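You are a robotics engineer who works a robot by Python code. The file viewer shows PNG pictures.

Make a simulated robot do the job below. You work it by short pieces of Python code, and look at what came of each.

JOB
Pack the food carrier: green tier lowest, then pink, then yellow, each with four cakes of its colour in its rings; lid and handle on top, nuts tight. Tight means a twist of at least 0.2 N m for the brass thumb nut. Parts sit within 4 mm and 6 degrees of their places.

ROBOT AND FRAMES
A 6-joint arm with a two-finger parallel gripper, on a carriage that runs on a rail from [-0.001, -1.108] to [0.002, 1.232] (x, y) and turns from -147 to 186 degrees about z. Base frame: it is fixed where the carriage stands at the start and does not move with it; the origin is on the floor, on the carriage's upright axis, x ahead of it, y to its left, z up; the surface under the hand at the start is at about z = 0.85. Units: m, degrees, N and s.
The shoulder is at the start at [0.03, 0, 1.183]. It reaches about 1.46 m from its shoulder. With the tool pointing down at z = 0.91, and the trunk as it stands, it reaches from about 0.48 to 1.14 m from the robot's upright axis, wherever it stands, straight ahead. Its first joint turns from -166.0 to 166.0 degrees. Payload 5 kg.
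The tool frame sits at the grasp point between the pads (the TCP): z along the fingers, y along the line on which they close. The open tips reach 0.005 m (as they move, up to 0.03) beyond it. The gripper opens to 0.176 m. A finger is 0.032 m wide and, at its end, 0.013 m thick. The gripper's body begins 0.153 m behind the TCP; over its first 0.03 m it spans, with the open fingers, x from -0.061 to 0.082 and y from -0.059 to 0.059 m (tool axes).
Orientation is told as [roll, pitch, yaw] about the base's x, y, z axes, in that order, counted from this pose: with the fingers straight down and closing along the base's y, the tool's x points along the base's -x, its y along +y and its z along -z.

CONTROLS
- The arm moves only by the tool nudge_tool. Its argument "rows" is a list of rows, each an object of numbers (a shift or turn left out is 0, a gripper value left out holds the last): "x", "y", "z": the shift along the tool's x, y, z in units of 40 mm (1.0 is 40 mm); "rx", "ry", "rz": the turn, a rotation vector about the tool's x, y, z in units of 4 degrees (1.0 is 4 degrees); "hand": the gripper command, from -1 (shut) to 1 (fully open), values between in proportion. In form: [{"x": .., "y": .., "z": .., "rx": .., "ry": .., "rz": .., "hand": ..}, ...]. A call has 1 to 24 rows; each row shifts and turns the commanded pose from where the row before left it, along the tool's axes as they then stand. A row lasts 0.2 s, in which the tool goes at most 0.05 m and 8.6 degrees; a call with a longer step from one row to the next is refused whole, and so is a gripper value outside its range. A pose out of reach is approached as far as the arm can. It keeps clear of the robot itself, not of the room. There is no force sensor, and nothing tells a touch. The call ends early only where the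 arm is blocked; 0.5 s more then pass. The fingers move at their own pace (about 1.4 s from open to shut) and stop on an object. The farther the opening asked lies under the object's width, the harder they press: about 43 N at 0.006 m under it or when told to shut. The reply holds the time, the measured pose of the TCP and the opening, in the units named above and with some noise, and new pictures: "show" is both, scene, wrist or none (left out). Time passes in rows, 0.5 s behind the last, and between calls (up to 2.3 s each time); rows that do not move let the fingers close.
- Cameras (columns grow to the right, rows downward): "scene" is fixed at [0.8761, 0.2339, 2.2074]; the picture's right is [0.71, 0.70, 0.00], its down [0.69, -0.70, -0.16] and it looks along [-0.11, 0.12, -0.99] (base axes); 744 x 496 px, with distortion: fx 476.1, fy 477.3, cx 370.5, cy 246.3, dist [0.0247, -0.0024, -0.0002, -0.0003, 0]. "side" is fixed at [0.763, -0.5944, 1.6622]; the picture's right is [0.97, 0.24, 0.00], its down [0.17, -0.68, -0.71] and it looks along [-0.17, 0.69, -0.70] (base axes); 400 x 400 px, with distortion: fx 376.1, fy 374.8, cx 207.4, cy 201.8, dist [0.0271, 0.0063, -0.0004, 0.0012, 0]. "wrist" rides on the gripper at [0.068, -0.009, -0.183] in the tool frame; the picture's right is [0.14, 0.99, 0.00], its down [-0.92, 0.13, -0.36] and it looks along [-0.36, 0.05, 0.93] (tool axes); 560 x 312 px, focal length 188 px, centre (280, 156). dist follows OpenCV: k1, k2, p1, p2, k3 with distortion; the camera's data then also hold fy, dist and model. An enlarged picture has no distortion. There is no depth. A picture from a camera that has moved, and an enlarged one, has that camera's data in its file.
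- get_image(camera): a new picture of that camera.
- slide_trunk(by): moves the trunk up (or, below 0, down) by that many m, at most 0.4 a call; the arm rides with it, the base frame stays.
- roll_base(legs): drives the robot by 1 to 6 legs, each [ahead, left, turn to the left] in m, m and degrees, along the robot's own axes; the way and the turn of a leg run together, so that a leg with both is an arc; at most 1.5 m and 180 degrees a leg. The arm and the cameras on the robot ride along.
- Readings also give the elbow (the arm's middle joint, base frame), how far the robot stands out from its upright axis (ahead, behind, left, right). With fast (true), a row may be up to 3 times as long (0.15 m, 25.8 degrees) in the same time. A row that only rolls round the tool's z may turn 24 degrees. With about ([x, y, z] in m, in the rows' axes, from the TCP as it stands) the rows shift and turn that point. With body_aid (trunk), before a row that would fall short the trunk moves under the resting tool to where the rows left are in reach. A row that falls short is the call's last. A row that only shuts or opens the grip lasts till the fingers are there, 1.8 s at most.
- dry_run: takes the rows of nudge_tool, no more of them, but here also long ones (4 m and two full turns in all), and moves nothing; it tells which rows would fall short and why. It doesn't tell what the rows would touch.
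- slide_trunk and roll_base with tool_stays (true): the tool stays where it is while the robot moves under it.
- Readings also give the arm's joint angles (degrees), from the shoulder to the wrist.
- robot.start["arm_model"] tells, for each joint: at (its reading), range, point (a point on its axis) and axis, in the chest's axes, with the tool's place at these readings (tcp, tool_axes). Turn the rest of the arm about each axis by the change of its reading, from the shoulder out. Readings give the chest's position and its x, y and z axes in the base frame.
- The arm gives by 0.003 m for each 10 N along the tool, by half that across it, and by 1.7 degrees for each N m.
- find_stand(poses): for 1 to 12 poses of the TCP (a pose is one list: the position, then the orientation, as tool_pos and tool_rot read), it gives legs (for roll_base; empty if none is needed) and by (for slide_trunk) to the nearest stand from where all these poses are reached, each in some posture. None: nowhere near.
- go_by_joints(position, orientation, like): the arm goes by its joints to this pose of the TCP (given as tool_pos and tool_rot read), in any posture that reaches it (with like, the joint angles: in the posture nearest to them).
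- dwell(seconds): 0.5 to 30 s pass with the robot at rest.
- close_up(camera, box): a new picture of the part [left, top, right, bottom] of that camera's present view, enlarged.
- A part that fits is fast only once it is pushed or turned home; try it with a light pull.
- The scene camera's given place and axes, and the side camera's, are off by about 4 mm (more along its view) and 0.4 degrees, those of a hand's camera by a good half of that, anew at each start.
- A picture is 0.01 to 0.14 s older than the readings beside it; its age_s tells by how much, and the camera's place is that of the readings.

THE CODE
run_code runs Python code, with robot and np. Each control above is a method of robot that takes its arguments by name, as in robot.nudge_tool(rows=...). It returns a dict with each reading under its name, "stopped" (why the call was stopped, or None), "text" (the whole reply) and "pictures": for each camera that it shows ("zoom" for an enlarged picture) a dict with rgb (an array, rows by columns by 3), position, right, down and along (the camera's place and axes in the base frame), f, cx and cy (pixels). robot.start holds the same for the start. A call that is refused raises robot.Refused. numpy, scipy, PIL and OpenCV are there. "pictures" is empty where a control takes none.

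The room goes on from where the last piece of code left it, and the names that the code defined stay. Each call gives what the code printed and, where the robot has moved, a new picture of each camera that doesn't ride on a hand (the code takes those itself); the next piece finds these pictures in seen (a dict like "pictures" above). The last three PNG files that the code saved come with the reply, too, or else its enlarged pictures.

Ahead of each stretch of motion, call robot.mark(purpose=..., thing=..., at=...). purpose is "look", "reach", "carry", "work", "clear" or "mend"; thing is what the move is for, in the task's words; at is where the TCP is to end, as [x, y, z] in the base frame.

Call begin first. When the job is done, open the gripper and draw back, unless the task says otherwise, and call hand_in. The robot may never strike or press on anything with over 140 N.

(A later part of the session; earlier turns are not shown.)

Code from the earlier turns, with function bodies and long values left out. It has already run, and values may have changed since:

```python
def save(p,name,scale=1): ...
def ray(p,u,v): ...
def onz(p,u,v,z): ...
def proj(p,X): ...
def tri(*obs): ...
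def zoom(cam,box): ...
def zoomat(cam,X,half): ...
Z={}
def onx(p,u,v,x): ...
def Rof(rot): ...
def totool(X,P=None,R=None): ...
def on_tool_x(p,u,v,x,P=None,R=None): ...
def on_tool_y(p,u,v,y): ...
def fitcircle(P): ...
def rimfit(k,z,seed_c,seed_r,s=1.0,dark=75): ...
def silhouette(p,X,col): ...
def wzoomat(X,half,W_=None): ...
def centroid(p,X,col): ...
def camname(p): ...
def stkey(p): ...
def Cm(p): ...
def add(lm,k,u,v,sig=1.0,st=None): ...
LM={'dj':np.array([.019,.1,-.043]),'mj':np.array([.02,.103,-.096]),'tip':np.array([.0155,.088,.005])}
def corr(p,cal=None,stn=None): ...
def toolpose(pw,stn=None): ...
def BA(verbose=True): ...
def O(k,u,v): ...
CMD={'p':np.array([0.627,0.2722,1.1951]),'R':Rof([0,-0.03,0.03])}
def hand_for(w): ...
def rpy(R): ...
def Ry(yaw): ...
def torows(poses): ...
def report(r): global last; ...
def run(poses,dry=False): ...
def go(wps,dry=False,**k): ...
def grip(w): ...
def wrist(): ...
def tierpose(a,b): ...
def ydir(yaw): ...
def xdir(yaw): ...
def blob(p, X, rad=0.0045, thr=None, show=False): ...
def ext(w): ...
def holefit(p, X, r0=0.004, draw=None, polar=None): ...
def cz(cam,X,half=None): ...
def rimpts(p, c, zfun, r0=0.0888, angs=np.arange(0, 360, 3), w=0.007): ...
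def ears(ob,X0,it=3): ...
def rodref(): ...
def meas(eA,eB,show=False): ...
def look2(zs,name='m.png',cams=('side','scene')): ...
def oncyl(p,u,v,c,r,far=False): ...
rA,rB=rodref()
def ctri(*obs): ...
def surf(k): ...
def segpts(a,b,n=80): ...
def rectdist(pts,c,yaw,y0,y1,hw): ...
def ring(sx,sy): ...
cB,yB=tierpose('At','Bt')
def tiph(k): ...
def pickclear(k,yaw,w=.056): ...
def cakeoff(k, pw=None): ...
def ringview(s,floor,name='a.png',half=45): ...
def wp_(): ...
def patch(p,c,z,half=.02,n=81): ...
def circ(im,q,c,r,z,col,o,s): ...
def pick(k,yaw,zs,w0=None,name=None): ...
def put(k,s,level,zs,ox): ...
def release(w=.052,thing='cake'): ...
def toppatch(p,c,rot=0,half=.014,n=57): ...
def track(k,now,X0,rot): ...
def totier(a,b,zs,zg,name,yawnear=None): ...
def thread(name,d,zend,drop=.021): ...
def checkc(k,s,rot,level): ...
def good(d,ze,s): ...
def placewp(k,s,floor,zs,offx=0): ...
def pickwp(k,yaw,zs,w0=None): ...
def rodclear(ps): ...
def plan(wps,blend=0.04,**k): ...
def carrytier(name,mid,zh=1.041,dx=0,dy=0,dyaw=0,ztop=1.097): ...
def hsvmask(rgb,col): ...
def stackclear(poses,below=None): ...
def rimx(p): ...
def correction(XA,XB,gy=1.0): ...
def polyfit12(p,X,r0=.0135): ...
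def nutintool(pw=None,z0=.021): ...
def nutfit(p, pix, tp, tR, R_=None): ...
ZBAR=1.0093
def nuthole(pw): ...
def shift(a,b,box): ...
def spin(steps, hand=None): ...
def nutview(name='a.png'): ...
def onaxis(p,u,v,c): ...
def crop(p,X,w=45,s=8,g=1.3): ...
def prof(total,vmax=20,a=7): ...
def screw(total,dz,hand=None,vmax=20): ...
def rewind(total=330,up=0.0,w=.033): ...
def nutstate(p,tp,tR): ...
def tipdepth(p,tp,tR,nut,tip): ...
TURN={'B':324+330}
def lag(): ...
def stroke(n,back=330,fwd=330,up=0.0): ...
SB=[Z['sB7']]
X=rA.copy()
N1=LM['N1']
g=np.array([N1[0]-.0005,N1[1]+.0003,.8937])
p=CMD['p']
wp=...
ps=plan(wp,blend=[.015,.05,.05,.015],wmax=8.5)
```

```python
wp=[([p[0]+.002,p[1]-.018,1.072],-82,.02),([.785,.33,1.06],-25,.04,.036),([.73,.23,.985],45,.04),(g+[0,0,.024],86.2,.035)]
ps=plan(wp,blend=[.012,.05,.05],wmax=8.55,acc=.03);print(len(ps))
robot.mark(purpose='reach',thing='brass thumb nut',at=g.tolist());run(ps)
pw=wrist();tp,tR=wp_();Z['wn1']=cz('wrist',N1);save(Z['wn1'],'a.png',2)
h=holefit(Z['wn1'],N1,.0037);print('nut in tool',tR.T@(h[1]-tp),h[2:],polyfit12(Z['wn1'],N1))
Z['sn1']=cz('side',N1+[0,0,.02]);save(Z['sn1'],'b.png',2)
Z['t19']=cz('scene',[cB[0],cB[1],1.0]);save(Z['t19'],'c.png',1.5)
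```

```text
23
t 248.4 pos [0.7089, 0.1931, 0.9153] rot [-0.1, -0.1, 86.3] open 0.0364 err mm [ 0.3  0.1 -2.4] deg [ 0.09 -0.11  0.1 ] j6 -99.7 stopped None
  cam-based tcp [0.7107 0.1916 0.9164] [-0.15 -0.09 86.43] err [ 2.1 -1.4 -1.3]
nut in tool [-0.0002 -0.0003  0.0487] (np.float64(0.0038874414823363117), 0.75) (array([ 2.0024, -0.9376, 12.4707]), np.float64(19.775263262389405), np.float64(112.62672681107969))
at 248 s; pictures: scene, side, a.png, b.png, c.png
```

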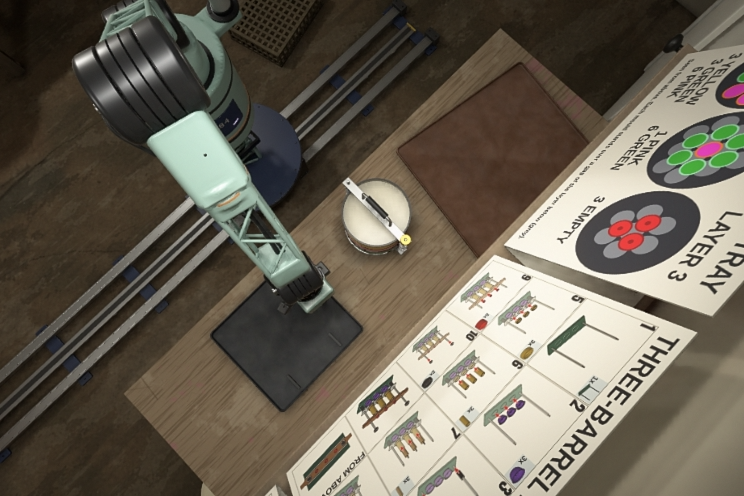

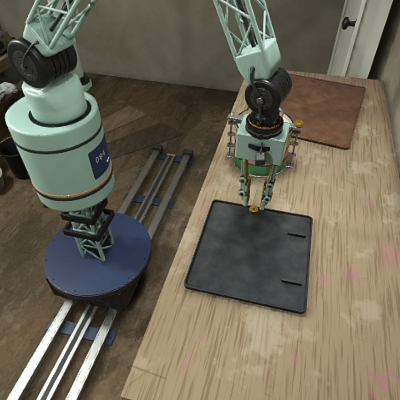

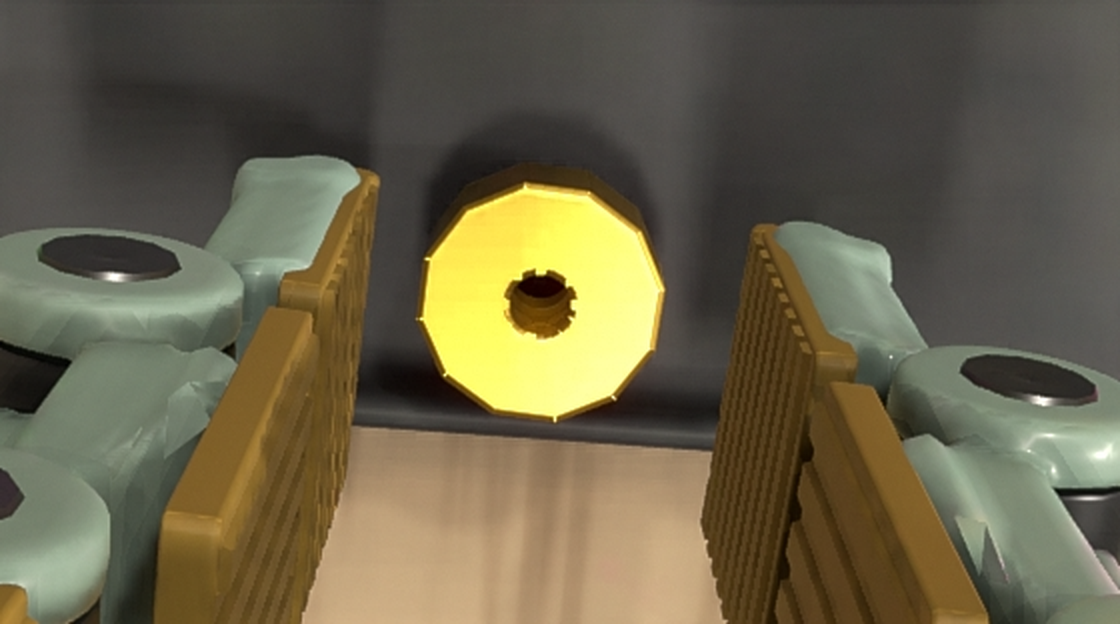

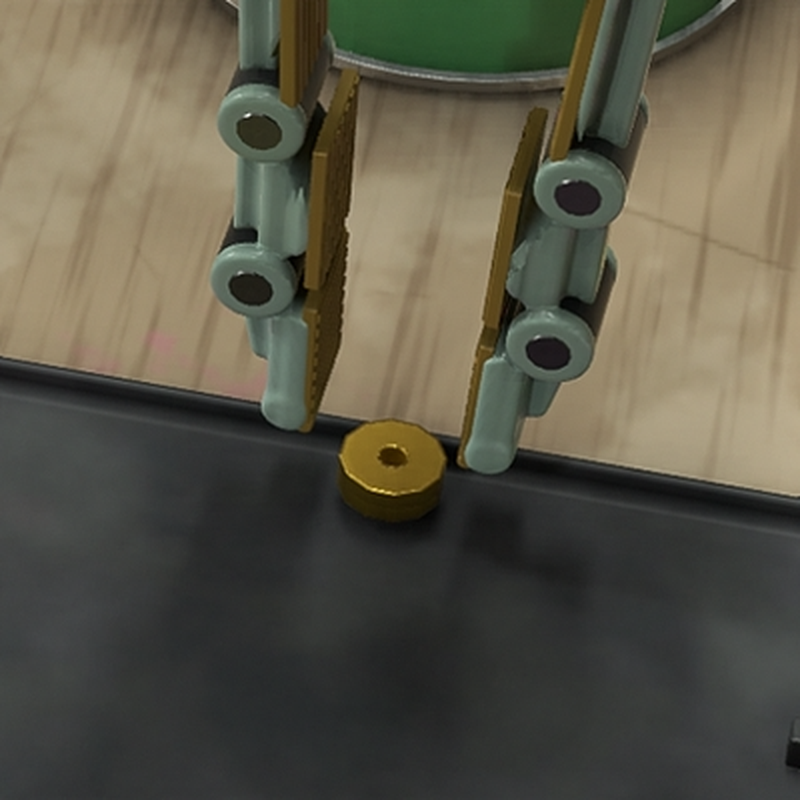

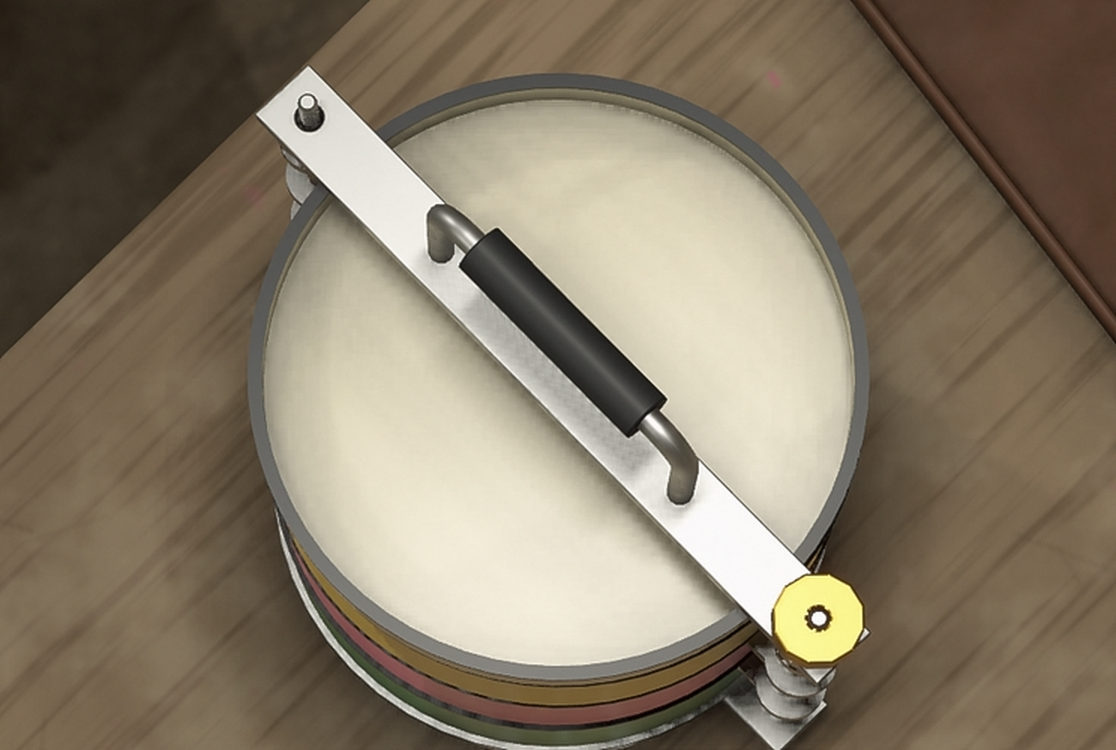

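```python
p=CMD['p']+[0,0,-.0236]
robot.mark(purpose='reach',thing='brass thumb nut',at=p.tolist())
go([(p,None,.01)],acc=.006)
r=grip(0)
pw=wrist();tp,tR=wp_();Z['wn1g']=cz('wrist',tp+tR@[0,0,.0245]);save(Z['wn1g'],'a.png',2)
Z['sn1g']=cz('side',N1+[0,0,.02]);save({'rgb':crop(Z['sn1g'],N1,70,6,1.5)},'b.png')
```

```text
t 249.7 pos [0.7083, 0.1918, 0.8936] rot [-0.1, -0.1, 86.2] open 0.0364 err mm [-0.3 -1.2 -0.5] deg [ 0.09 -0.11 -0.  ] j6 -99.5 stopped None
t 250.7 pos [0.7082, 0.1918, 0.8938] rot [-0.1, -0.1, 86.2] open 0.0259 err mm [-0.4 -1.2 -0.3] deg [ 0.09 -0.11 -0.  ] j6 -99.5 stopped None
  cam-based tcp [0.7081 0.1929 0.8939] [-0.09 -0.13 86.24] err [-0.6 -0.  -0.2]
at 251 s; pictures: scene, side, a.png, b.png
```

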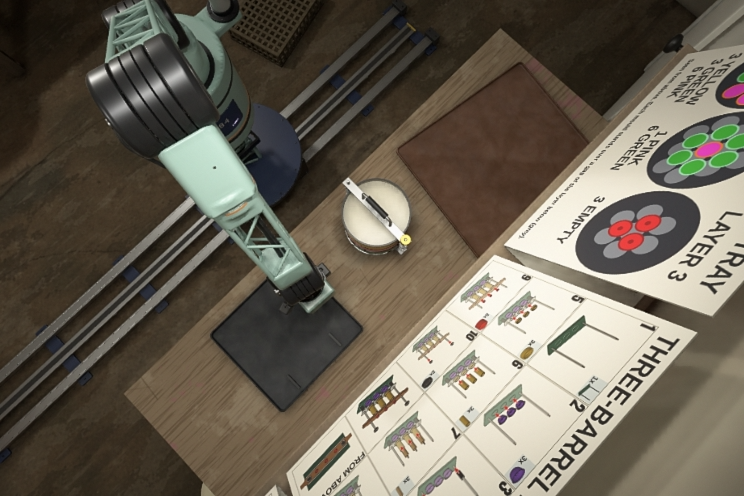

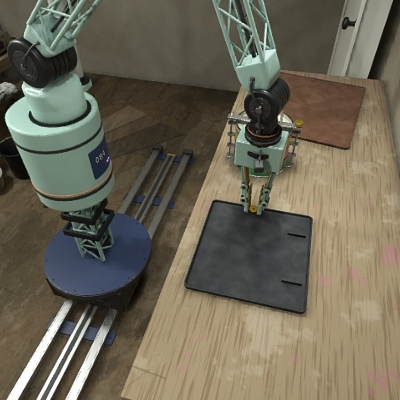

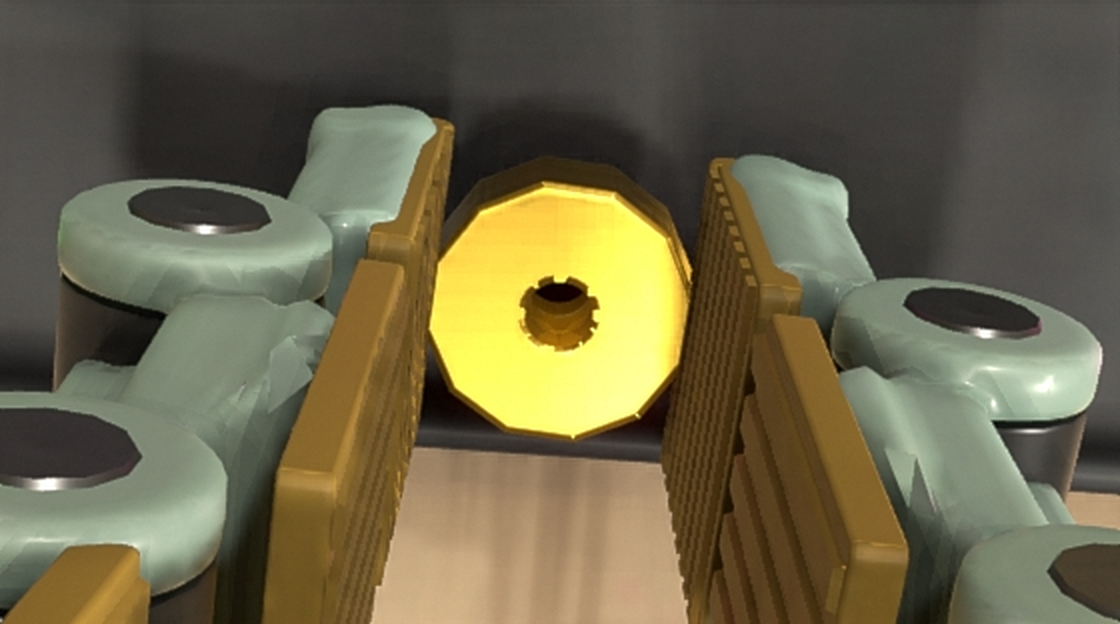

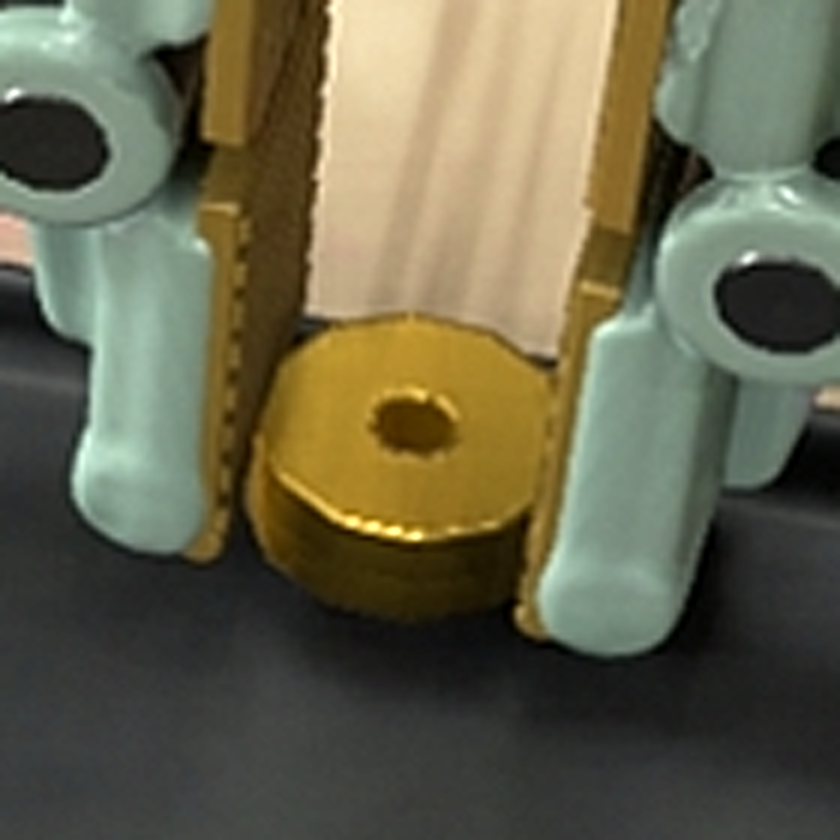

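```python
print(nutfit(Z['wn1g'],[(545,184),(613,192),(666,238),(638,416),(572,438),(504,428),(436,263)],tp,tR))
p=CMD['p'];YS=170
t=np.array([rA[0]-.001,rA[1]-.0005,1.118])
wp=[([p[0],p[1],.95],90,.025),([.625,.32,1.095],140,.04),(t,YS,.03)]
ps=plan(wp,blend=[.03,.06],acc=.011);print(len(ps))
for p_,R,_ in ps:print(p_.round(3),rpy(R)[2].round(),end='; ')
go(wp,dry=True,blend=[.03,.06],acc=.011)
robot.mark(purpose='carry',thing='brass thumb nut',at=t.tolist());run(ps)
pw=wrist();tp,tR=wp_();Z['wA1']=cz('wrist',rA,30);save(Z['wA1'],'a.png',2);save(pw,'b.png',2);WA1=pw
```

```text
[(0.019, array([ 1.57, -0.26]), np.float64(12.67), np.float64(0.23)), (0.021, array([ 0.92, -0.18]), np.float64(12.8), np.float64(0.23)), (0.023, array([ 0.28, -0.09]), np.float64(12.93), np.float64(0.24))]
16
[0.709 0.193 0.899] 87.0; [0.709 0.193 0.915] 88.0; [0.707 0.195 0.939] 89.0; [0.702 0.203 0.96 ] 94.0; [0.69  0.221 0.982] 101.0; [0.677 0.242 1.006] 109.0; [0.663 0.262 1.029] 117.0; [0.649 0.283 1.053] 125.0; [0.636 0.305 1.074] 134.0; [0.624 0.33  1.09 ] 141.0; [0.614 0.355 1.1  ] 148.0; [0.604 0.383 1.106] 155.0; [0.595 0.41  1.111] 161.0; [0.588 0.432 1.115] 166.0; [0.584 0.444 1.117] 169.0; [0.583 0.448 1.118] 170.0; 16 every row is in reach
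t 254.4 pos [0.5831, 0.4488, 1.1186] rot [0.1, 0.0, 170.0] open 0.0259 err mm [0.2 0.3 0.6] deg [-0.1   0.02  0.  ] j6 -159.8 stopped None
  cam-based tcp [0.583  0.4475 1.1161] [  0.21  -0.12 170.  ] err [ 0.1 -1.  -1.9]
at 254 s; pictures: scene, side, a.png, b.png
```

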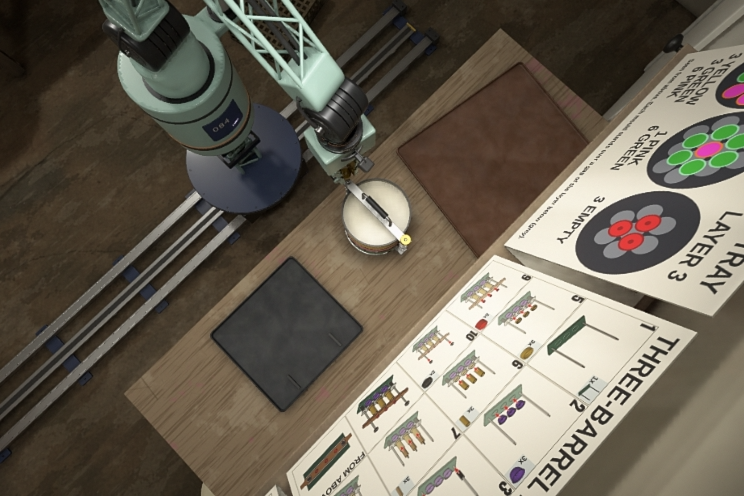

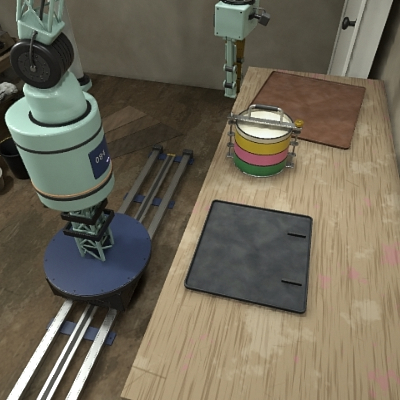

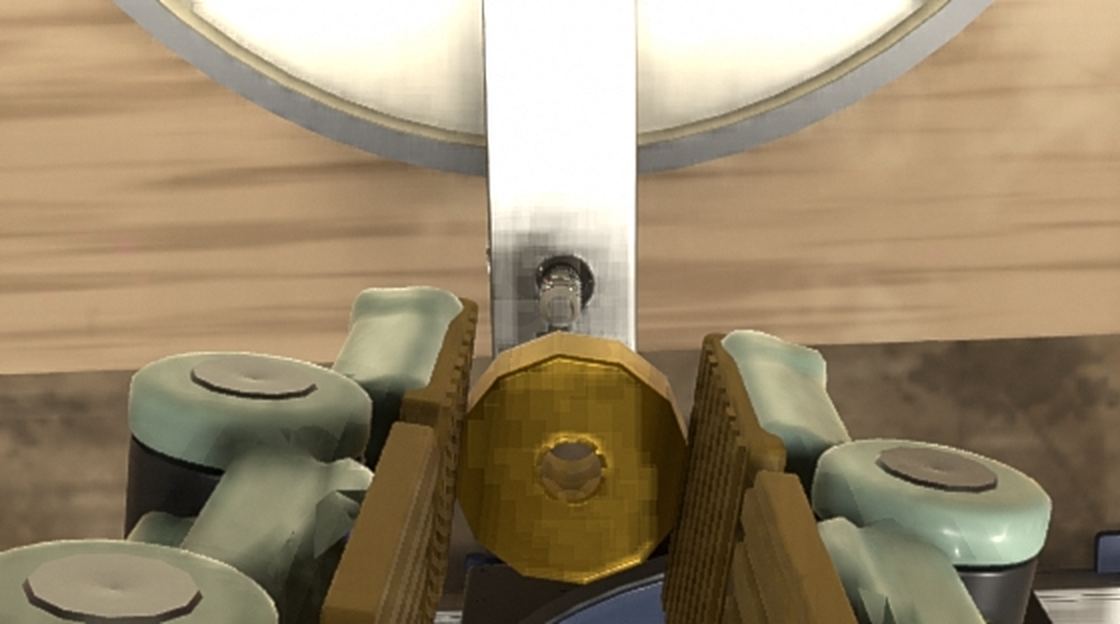

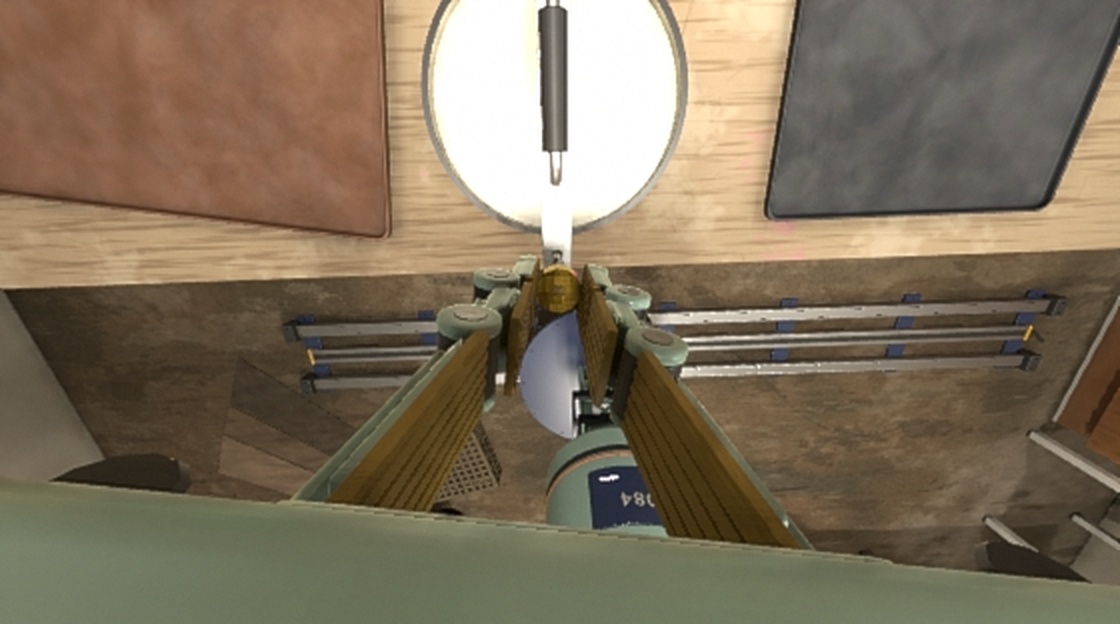

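```python
q=corr(Z['wA1'])
def refA(q,l,r):
    a=(onz(q,l[0]/2,l[1]/2,1.0035)+onz(q,r[0]/2,r[1]/2,1.0035))/2;b=(onz(q,l[0]/2,l[1]/2,ZBAR)+onz(q,r[0]/2,r[1]/2,ZBAR))/2
    return np.array([a[0],b[1],0])
tip=onz(q,561/2,311/2,1.0223);RA=refA(q,(487,175),(637,173))-tip;print((tip-rA)*1000,RA*1000)
def nutpos(q,uv,tp,tR,z=.025):
    o,d=ray(q,uv[0]/2,uv[1]/2);o=tR.T@(o-tp);d=tR.T@d;return o+d*(z-o[2])/d[2]
NUT=nutpos(q,(571,469),tp,tR);nb=tp+tR@[NUT[0],NUT[1],.039];d=tip-nb;print(NUT,'rod - nut',d*1000)
p=CMD['p']+[d[0],d[1],0];p[2]=1.0223+.039+.005
robot.mark(purpose='carry',thing='brass thumb nut',at=p.tolist())
go([([p[0],p[1],1.092],None,.02),(p,None,.012)],blend=.01,acc=.008)
pw=wrist();tp,tR=wp_();Z['wA2']=cz('wrist',rA+[.006,0,0]);save(Z['wA2'],'a.png',2)
Z['sA2']=cz('side',rA);save(Z['sA2'],'b.png',2);Z['tA2']=cz('scene',rA);save(Z['tA2'],'c.png',1.5)
```

```text
[ 0.1743 -0.2103 -0.0195] [   16.2115    -0.7891 -1022.3   ]
[-0.0002 -0.0001  0.025 ] rod - nut [  1.2816   1.3319 -54.7622]
t 256.1 pos [0.5839, 0.4495, 1.0656] rot [0.1, 0.1, 169.9] open 0.0259 err mm [-0.3 -0.3 -0.7] deg [-0.12 -0.08 -0.1 ] j6 -159.6 stopped None
  cam-based tcp [0.5831 0.45   1.0654] [  0.16  -0.16 169.96] err [-1.   0.2 -0.9]
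at 256 s; pictures: scene, side, a.png, b.png, c.png
```

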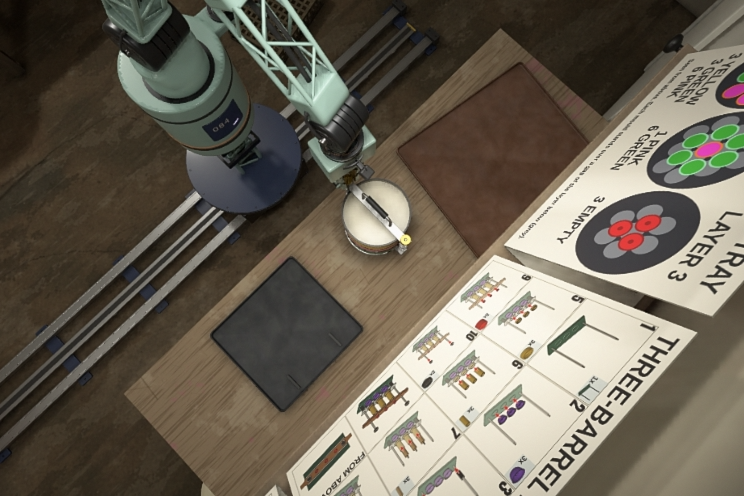

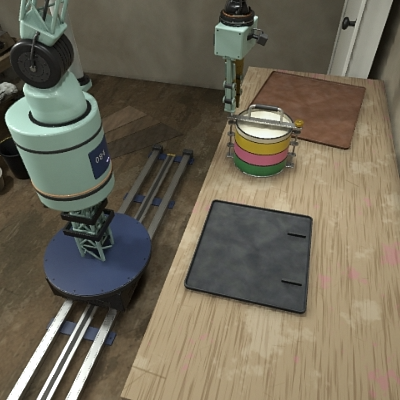

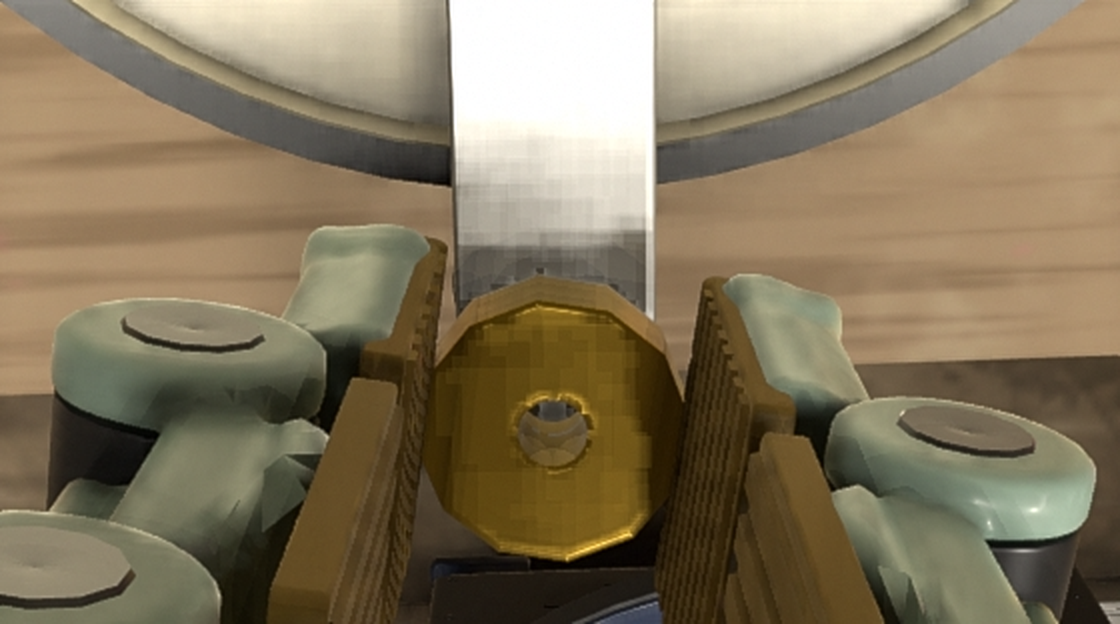

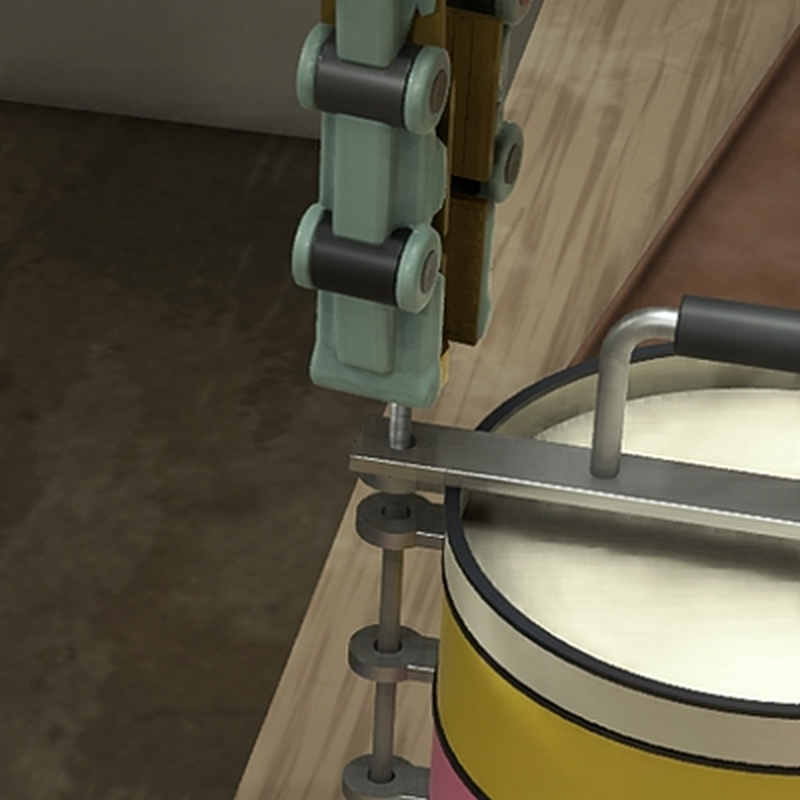

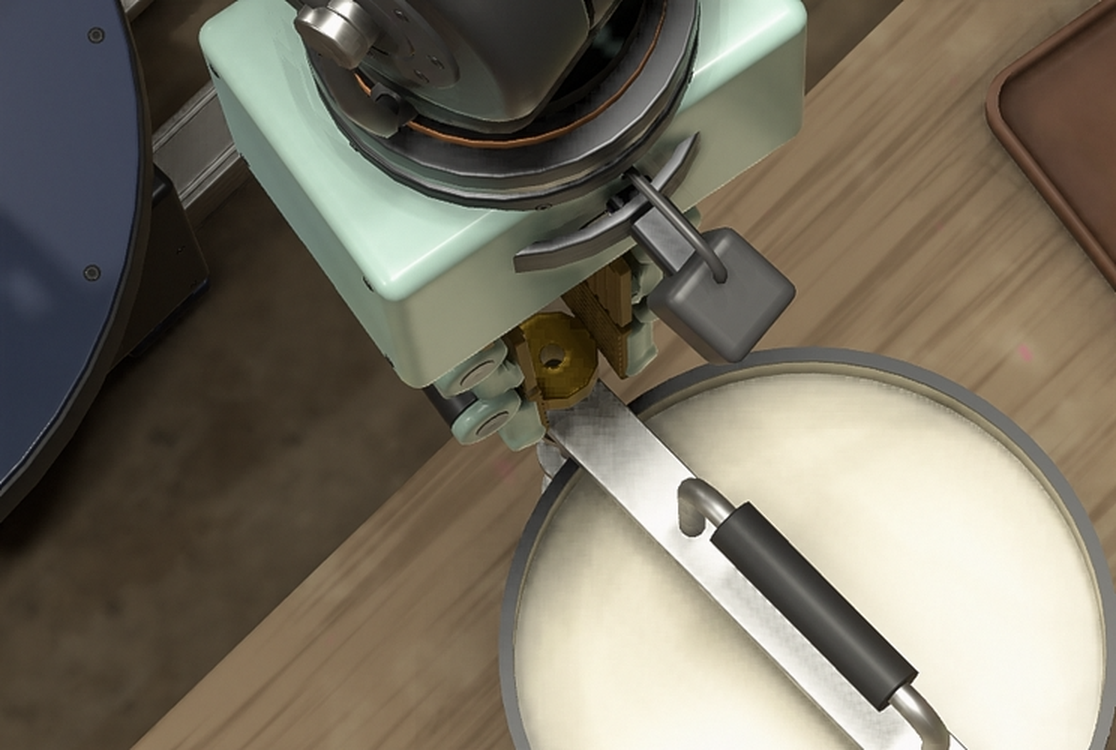

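```python
q=corr(Z['wA2']);t2=refA(q,(452,186),(656,184))-RA;t2[2]=1.0223
NUT=nutpos(q,(553,432),tp,tR);nb=tp+tR@[NUT[0],NUT[1],.039];print(NUT,'rod - nut (wrist)',(t2-nb)*1000)
zt=tp[2]-.025;print('rod - nut (scene)',(rA-onz(corr(Z['tA2']),553/1.5,356/1.5,zt))*1000)
```

```text
[-0.0003 -0.      0.025 ] rod - nut (wrist) [ 0.2819  0.008  -4.1247]
rod - nut (scene) [  0.4081   0.3441 -18.1029]
at 256 s; pictures: none, as the robot has not moved
```

```python
p=CMD['p']+[.0003,.0001,-.0112]
robot.mark(purpose='carry',thing='brass thumb nut',at=p.tolist())
go([(CMD['p']+[.0003,.0001,-.002],None,.003),(p,None,.003)],blend=0,acc=.003)
pw=wrist();tp,tR=wp_();Z['wA3']=cz('wrist',tp+tR@[0,0,.0245]);save(Z['wA3'],'a.png',2)
Z['sA3']=cz('side',rA);save(Z['sA3'],'b.png',2)
print('finger shift px',shift(Z['sA2'],Z['sA3'],(150,20,220,170)))
```

```text
t 257.4 pos [0.5838, 0.4494, 1.0525] rot [0.1, 0.0, 169.9] open 0.0253 err mm [-0.7 -0.5 -2.6] deg [-0.1   0.02 -0.1 ] j6 -159.6 stopped None
  cam-based tcp [0.5833 0.4496 1.0529] [  0.16  -0.15 169.95] err [-1.2 -0.3 -2.2]
finger shift px (array([ 1.25, 19.75]), 0.968)
at 257 s; pictures: scene, side, a.png, b.png
```

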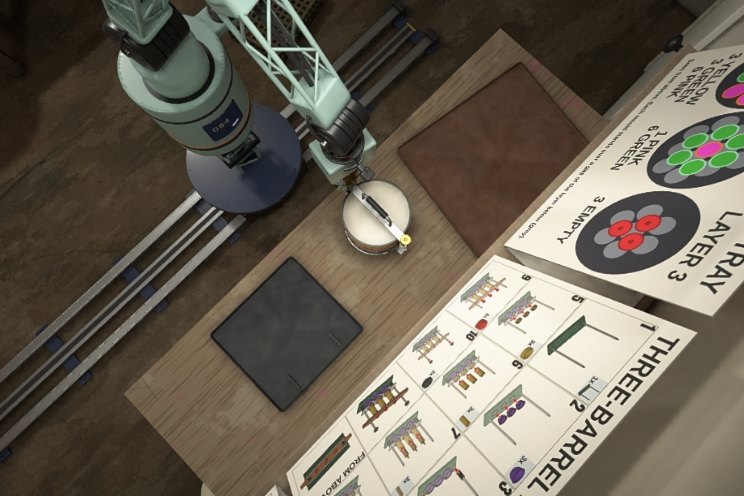

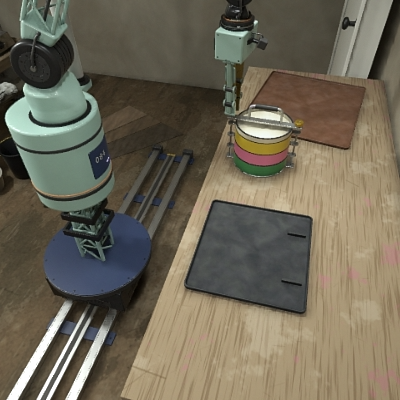

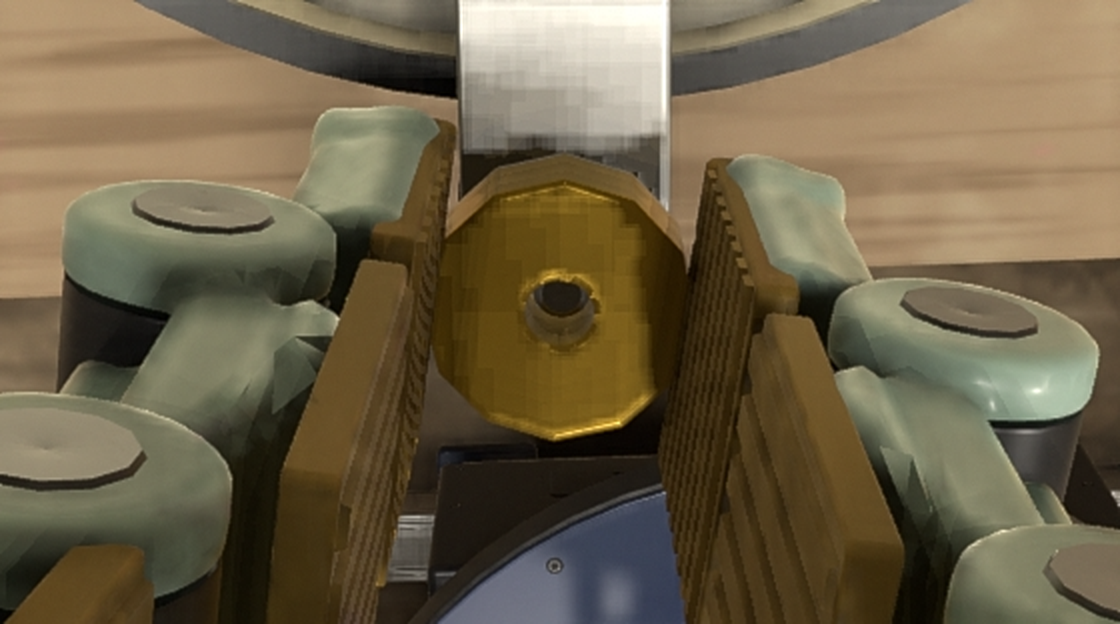

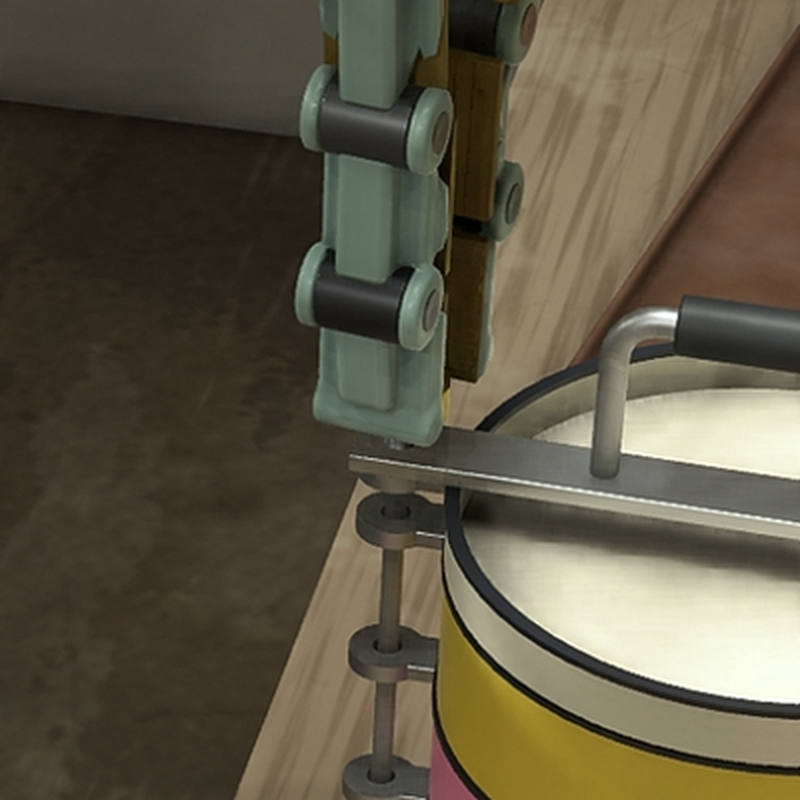

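```python
import inspect
p0,tp,tR=nutview('a.png');print(tp)
s=cz('side',rA) if len(rA)==3 else cz('side',[rA[0],rA[1],1.0223]);save(s,'b.png',2);Z['sA_eng']=s
save(wrist(),'c.png',2)
print(rA,rB)
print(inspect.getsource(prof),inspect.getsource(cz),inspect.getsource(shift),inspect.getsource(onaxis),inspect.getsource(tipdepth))
```

```text
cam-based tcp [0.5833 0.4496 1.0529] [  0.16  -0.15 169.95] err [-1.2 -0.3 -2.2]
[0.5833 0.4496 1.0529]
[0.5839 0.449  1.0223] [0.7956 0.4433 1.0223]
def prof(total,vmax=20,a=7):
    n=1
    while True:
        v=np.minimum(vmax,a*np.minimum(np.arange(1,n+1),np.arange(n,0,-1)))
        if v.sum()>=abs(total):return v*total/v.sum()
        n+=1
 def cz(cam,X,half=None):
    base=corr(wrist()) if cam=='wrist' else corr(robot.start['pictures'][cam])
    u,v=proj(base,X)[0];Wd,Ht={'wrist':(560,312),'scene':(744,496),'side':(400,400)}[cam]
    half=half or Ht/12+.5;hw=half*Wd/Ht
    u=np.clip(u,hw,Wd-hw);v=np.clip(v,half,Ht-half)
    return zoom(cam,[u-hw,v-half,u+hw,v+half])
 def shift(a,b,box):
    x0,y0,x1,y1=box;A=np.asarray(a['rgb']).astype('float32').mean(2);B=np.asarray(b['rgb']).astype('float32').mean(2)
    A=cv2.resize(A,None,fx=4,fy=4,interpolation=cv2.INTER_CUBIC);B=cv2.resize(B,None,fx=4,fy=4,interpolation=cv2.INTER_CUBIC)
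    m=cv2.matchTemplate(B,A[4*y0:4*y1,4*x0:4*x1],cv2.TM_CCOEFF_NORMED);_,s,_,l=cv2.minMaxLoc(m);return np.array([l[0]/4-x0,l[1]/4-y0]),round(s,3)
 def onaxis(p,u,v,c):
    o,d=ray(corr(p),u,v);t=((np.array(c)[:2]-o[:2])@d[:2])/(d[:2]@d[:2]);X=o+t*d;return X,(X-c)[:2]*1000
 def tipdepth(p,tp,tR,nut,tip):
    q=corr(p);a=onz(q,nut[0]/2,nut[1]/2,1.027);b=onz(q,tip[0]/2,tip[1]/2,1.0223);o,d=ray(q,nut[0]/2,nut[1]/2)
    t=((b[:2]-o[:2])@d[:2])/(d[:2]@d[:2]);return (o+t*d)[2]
at 257 s; pictures: a.png, b.png, c.png
```

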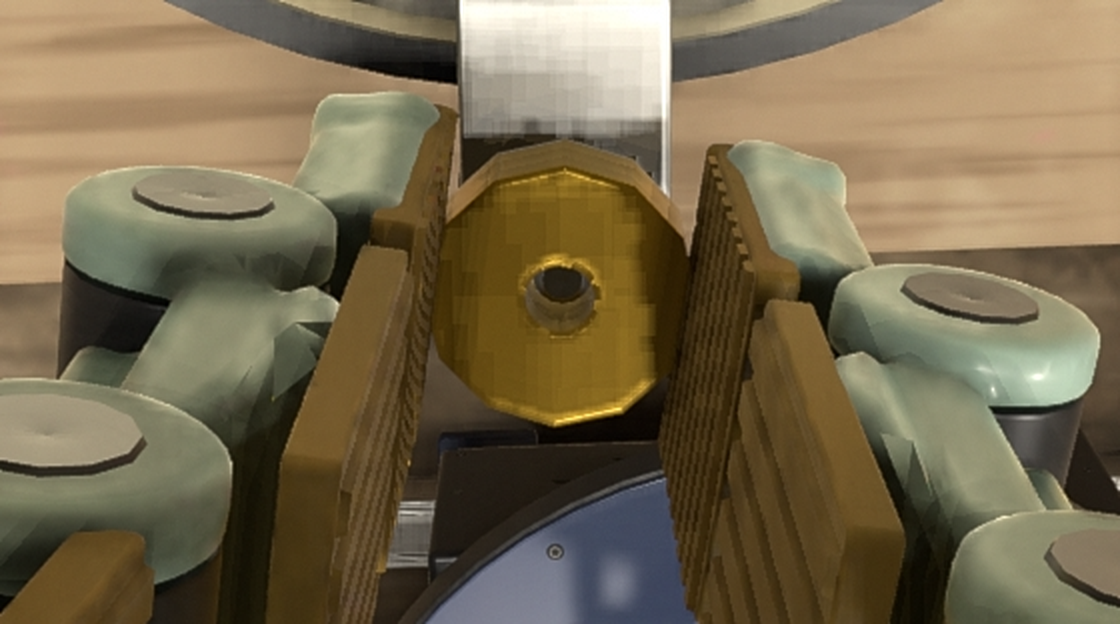

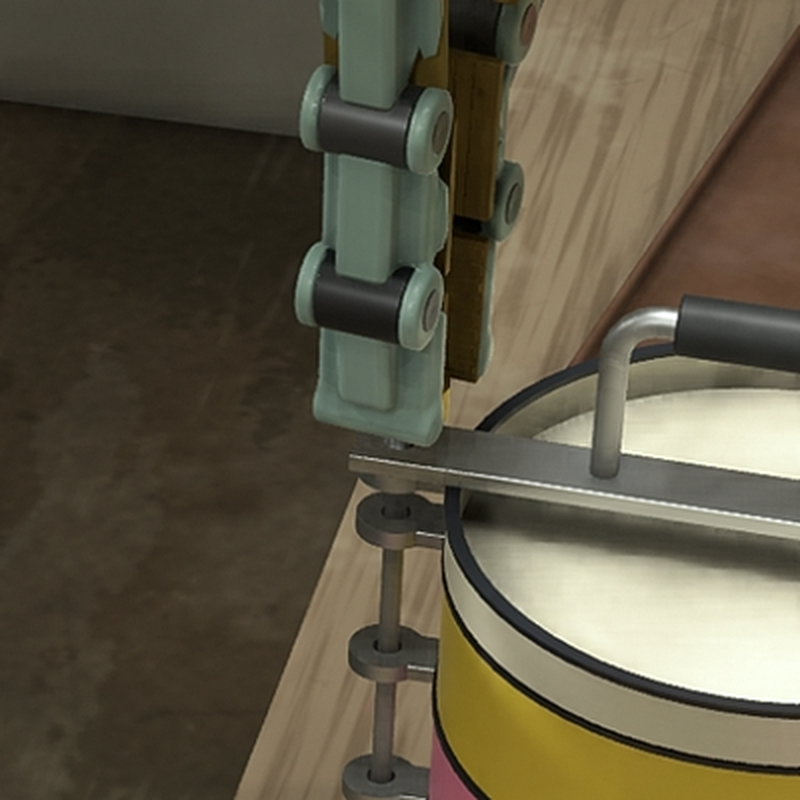

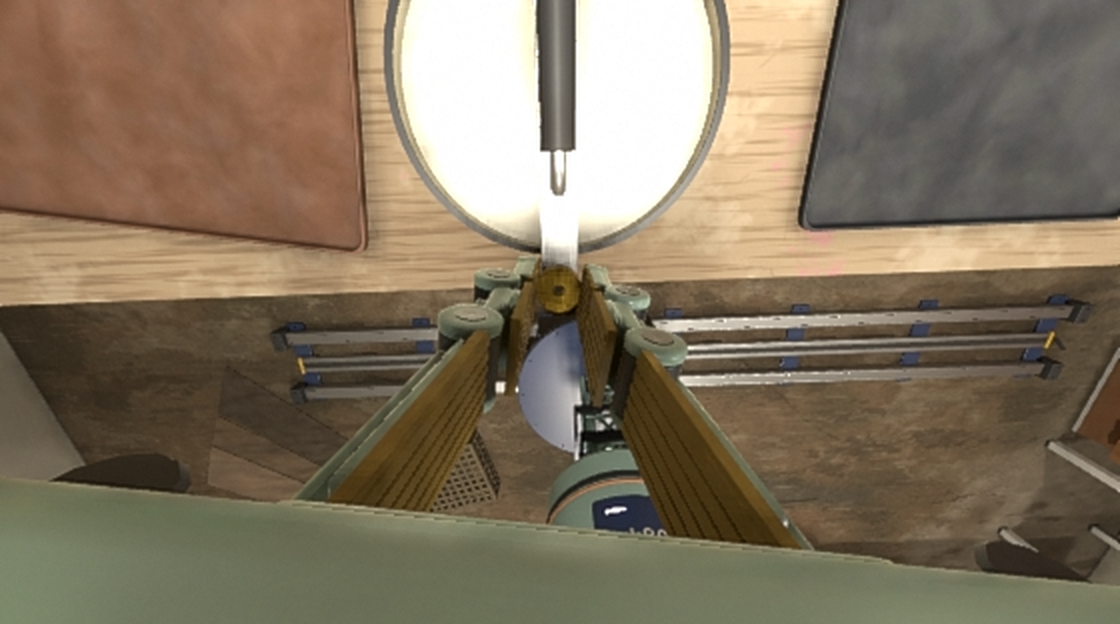

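```python
robot.mark(purpose='work',thing='brass thumb nut',at=(CMD['p']-[0,0,.0012]).tolist())
screw(325,.0012,vmax=23);TURN['A']=325
print(lag())
p,tp,tR=nutview('a.png');Z['nA1']=p
s=cz('side',rA);save(s,'b.png',2)
```

```text
t 261.7 pos [0.5837, 0.4489, 1.0511] rot [-0.1, -0.1, -154.7] open 0.0253 err mm [-0.8 -1.  -2.8] deg [0.05 0.13 0.3 ] j6 164.6 stopped None
(np.float64(0.3), np.float64(0.3))
  cam-based tcp [0.5829 0.4498 1.0524] [  -0.11   -0.23 -154.7 ] err [-1.6 -0.1 -1.5]
at 262 s; pictures: scene, side, a.png, b.png
```

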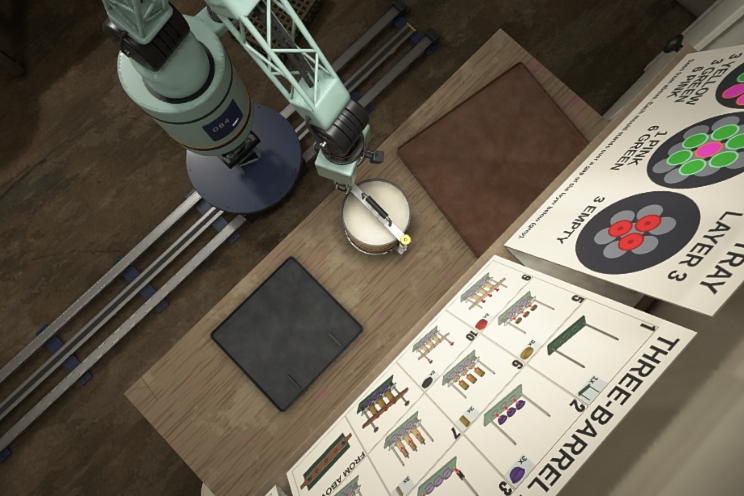

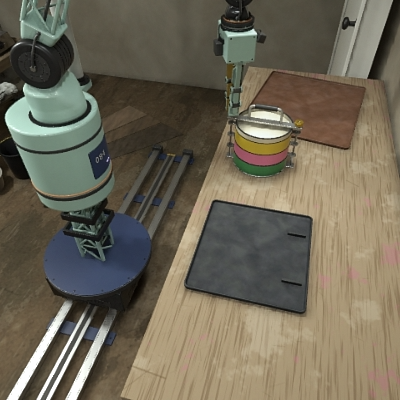

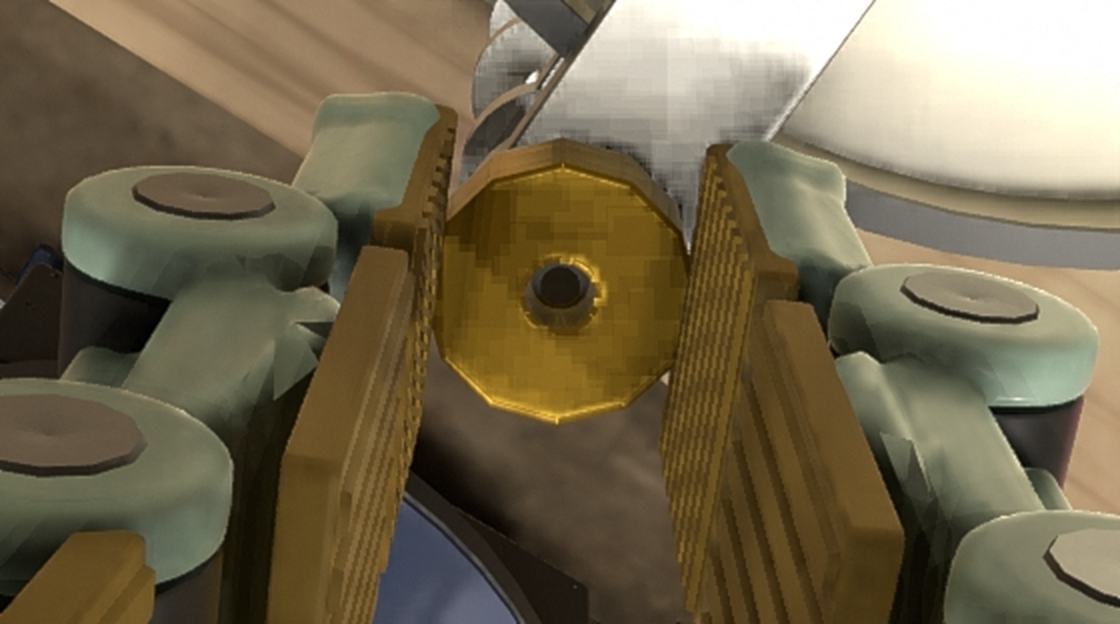

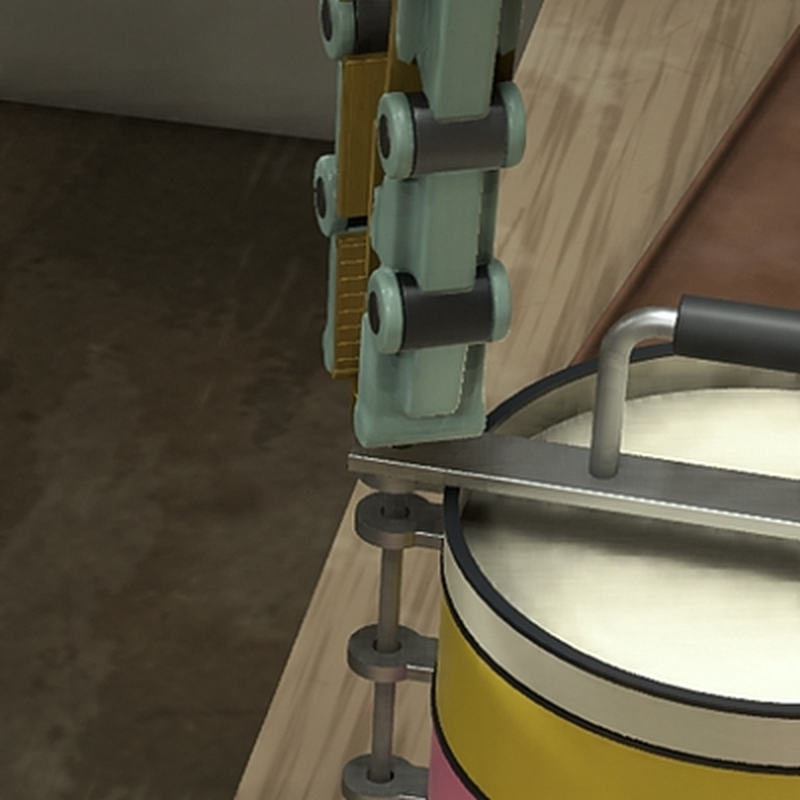

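```python
def stroke(n,back=330,fwd=330,up=0.0):
    dz=fwd/360*.0012
    robot.mark(purpose='work',thing='brass thumb nut',at=(CMD['p']+[0,0,up-dz]).tolist())
    rewind(back,up);grip(0);screw(fwd,dz,vmax=23);TURN[n]+=fwd
    l=lag();print('turned',TURN[n],'lag',l);return l
stroke('A',330,330,up=-.003)
p,tp,tR=nutview('a.png');Z['nA2']=p
s=cz('side',rA);save(s,'b.png',2)
print(shift(Z['sA3'],s,(170,222,230,240)))
```

```text
t 266.8 pos [0.5842, 0.4504, 1.0504] rot [0.0, 0.1, 175.3] open 0.033 err mm [-0.3  0.5 -0.5] deg [-0.01 -0.1   0.3 ] j6 -164.9 stopped None
t 267.4 pos [0.5842, 0.4504, 1.0503] rot [0.1, 0.1, 175.3] open 0.0267 err mm [-0.3  0.5 -0.6] deg [-0.11 -0.09  0.3 ] j6 -164.9 stopped None
t 271.9 pos [0.5838, 0.4504, 1.0495] rot [0.1, 0.0, -155.2] open 0.0267 err mm [-0.7  0.5 -0.3] deg [-0.09 -0.04 -0.2 ] j6 165.5 stopped None
turned 655 lag (np.float64(-0.2), np.float64(-0.03))
  cam-based tcp [0.5831 0.4495 1.0485] [   0.1    -0.19 -155.03] err [-1.4 -0.4 -1.3]
(array([91.  , 13.75]), 0.799)
at 272 s; pictures: scene, side, a.png, b.png
```

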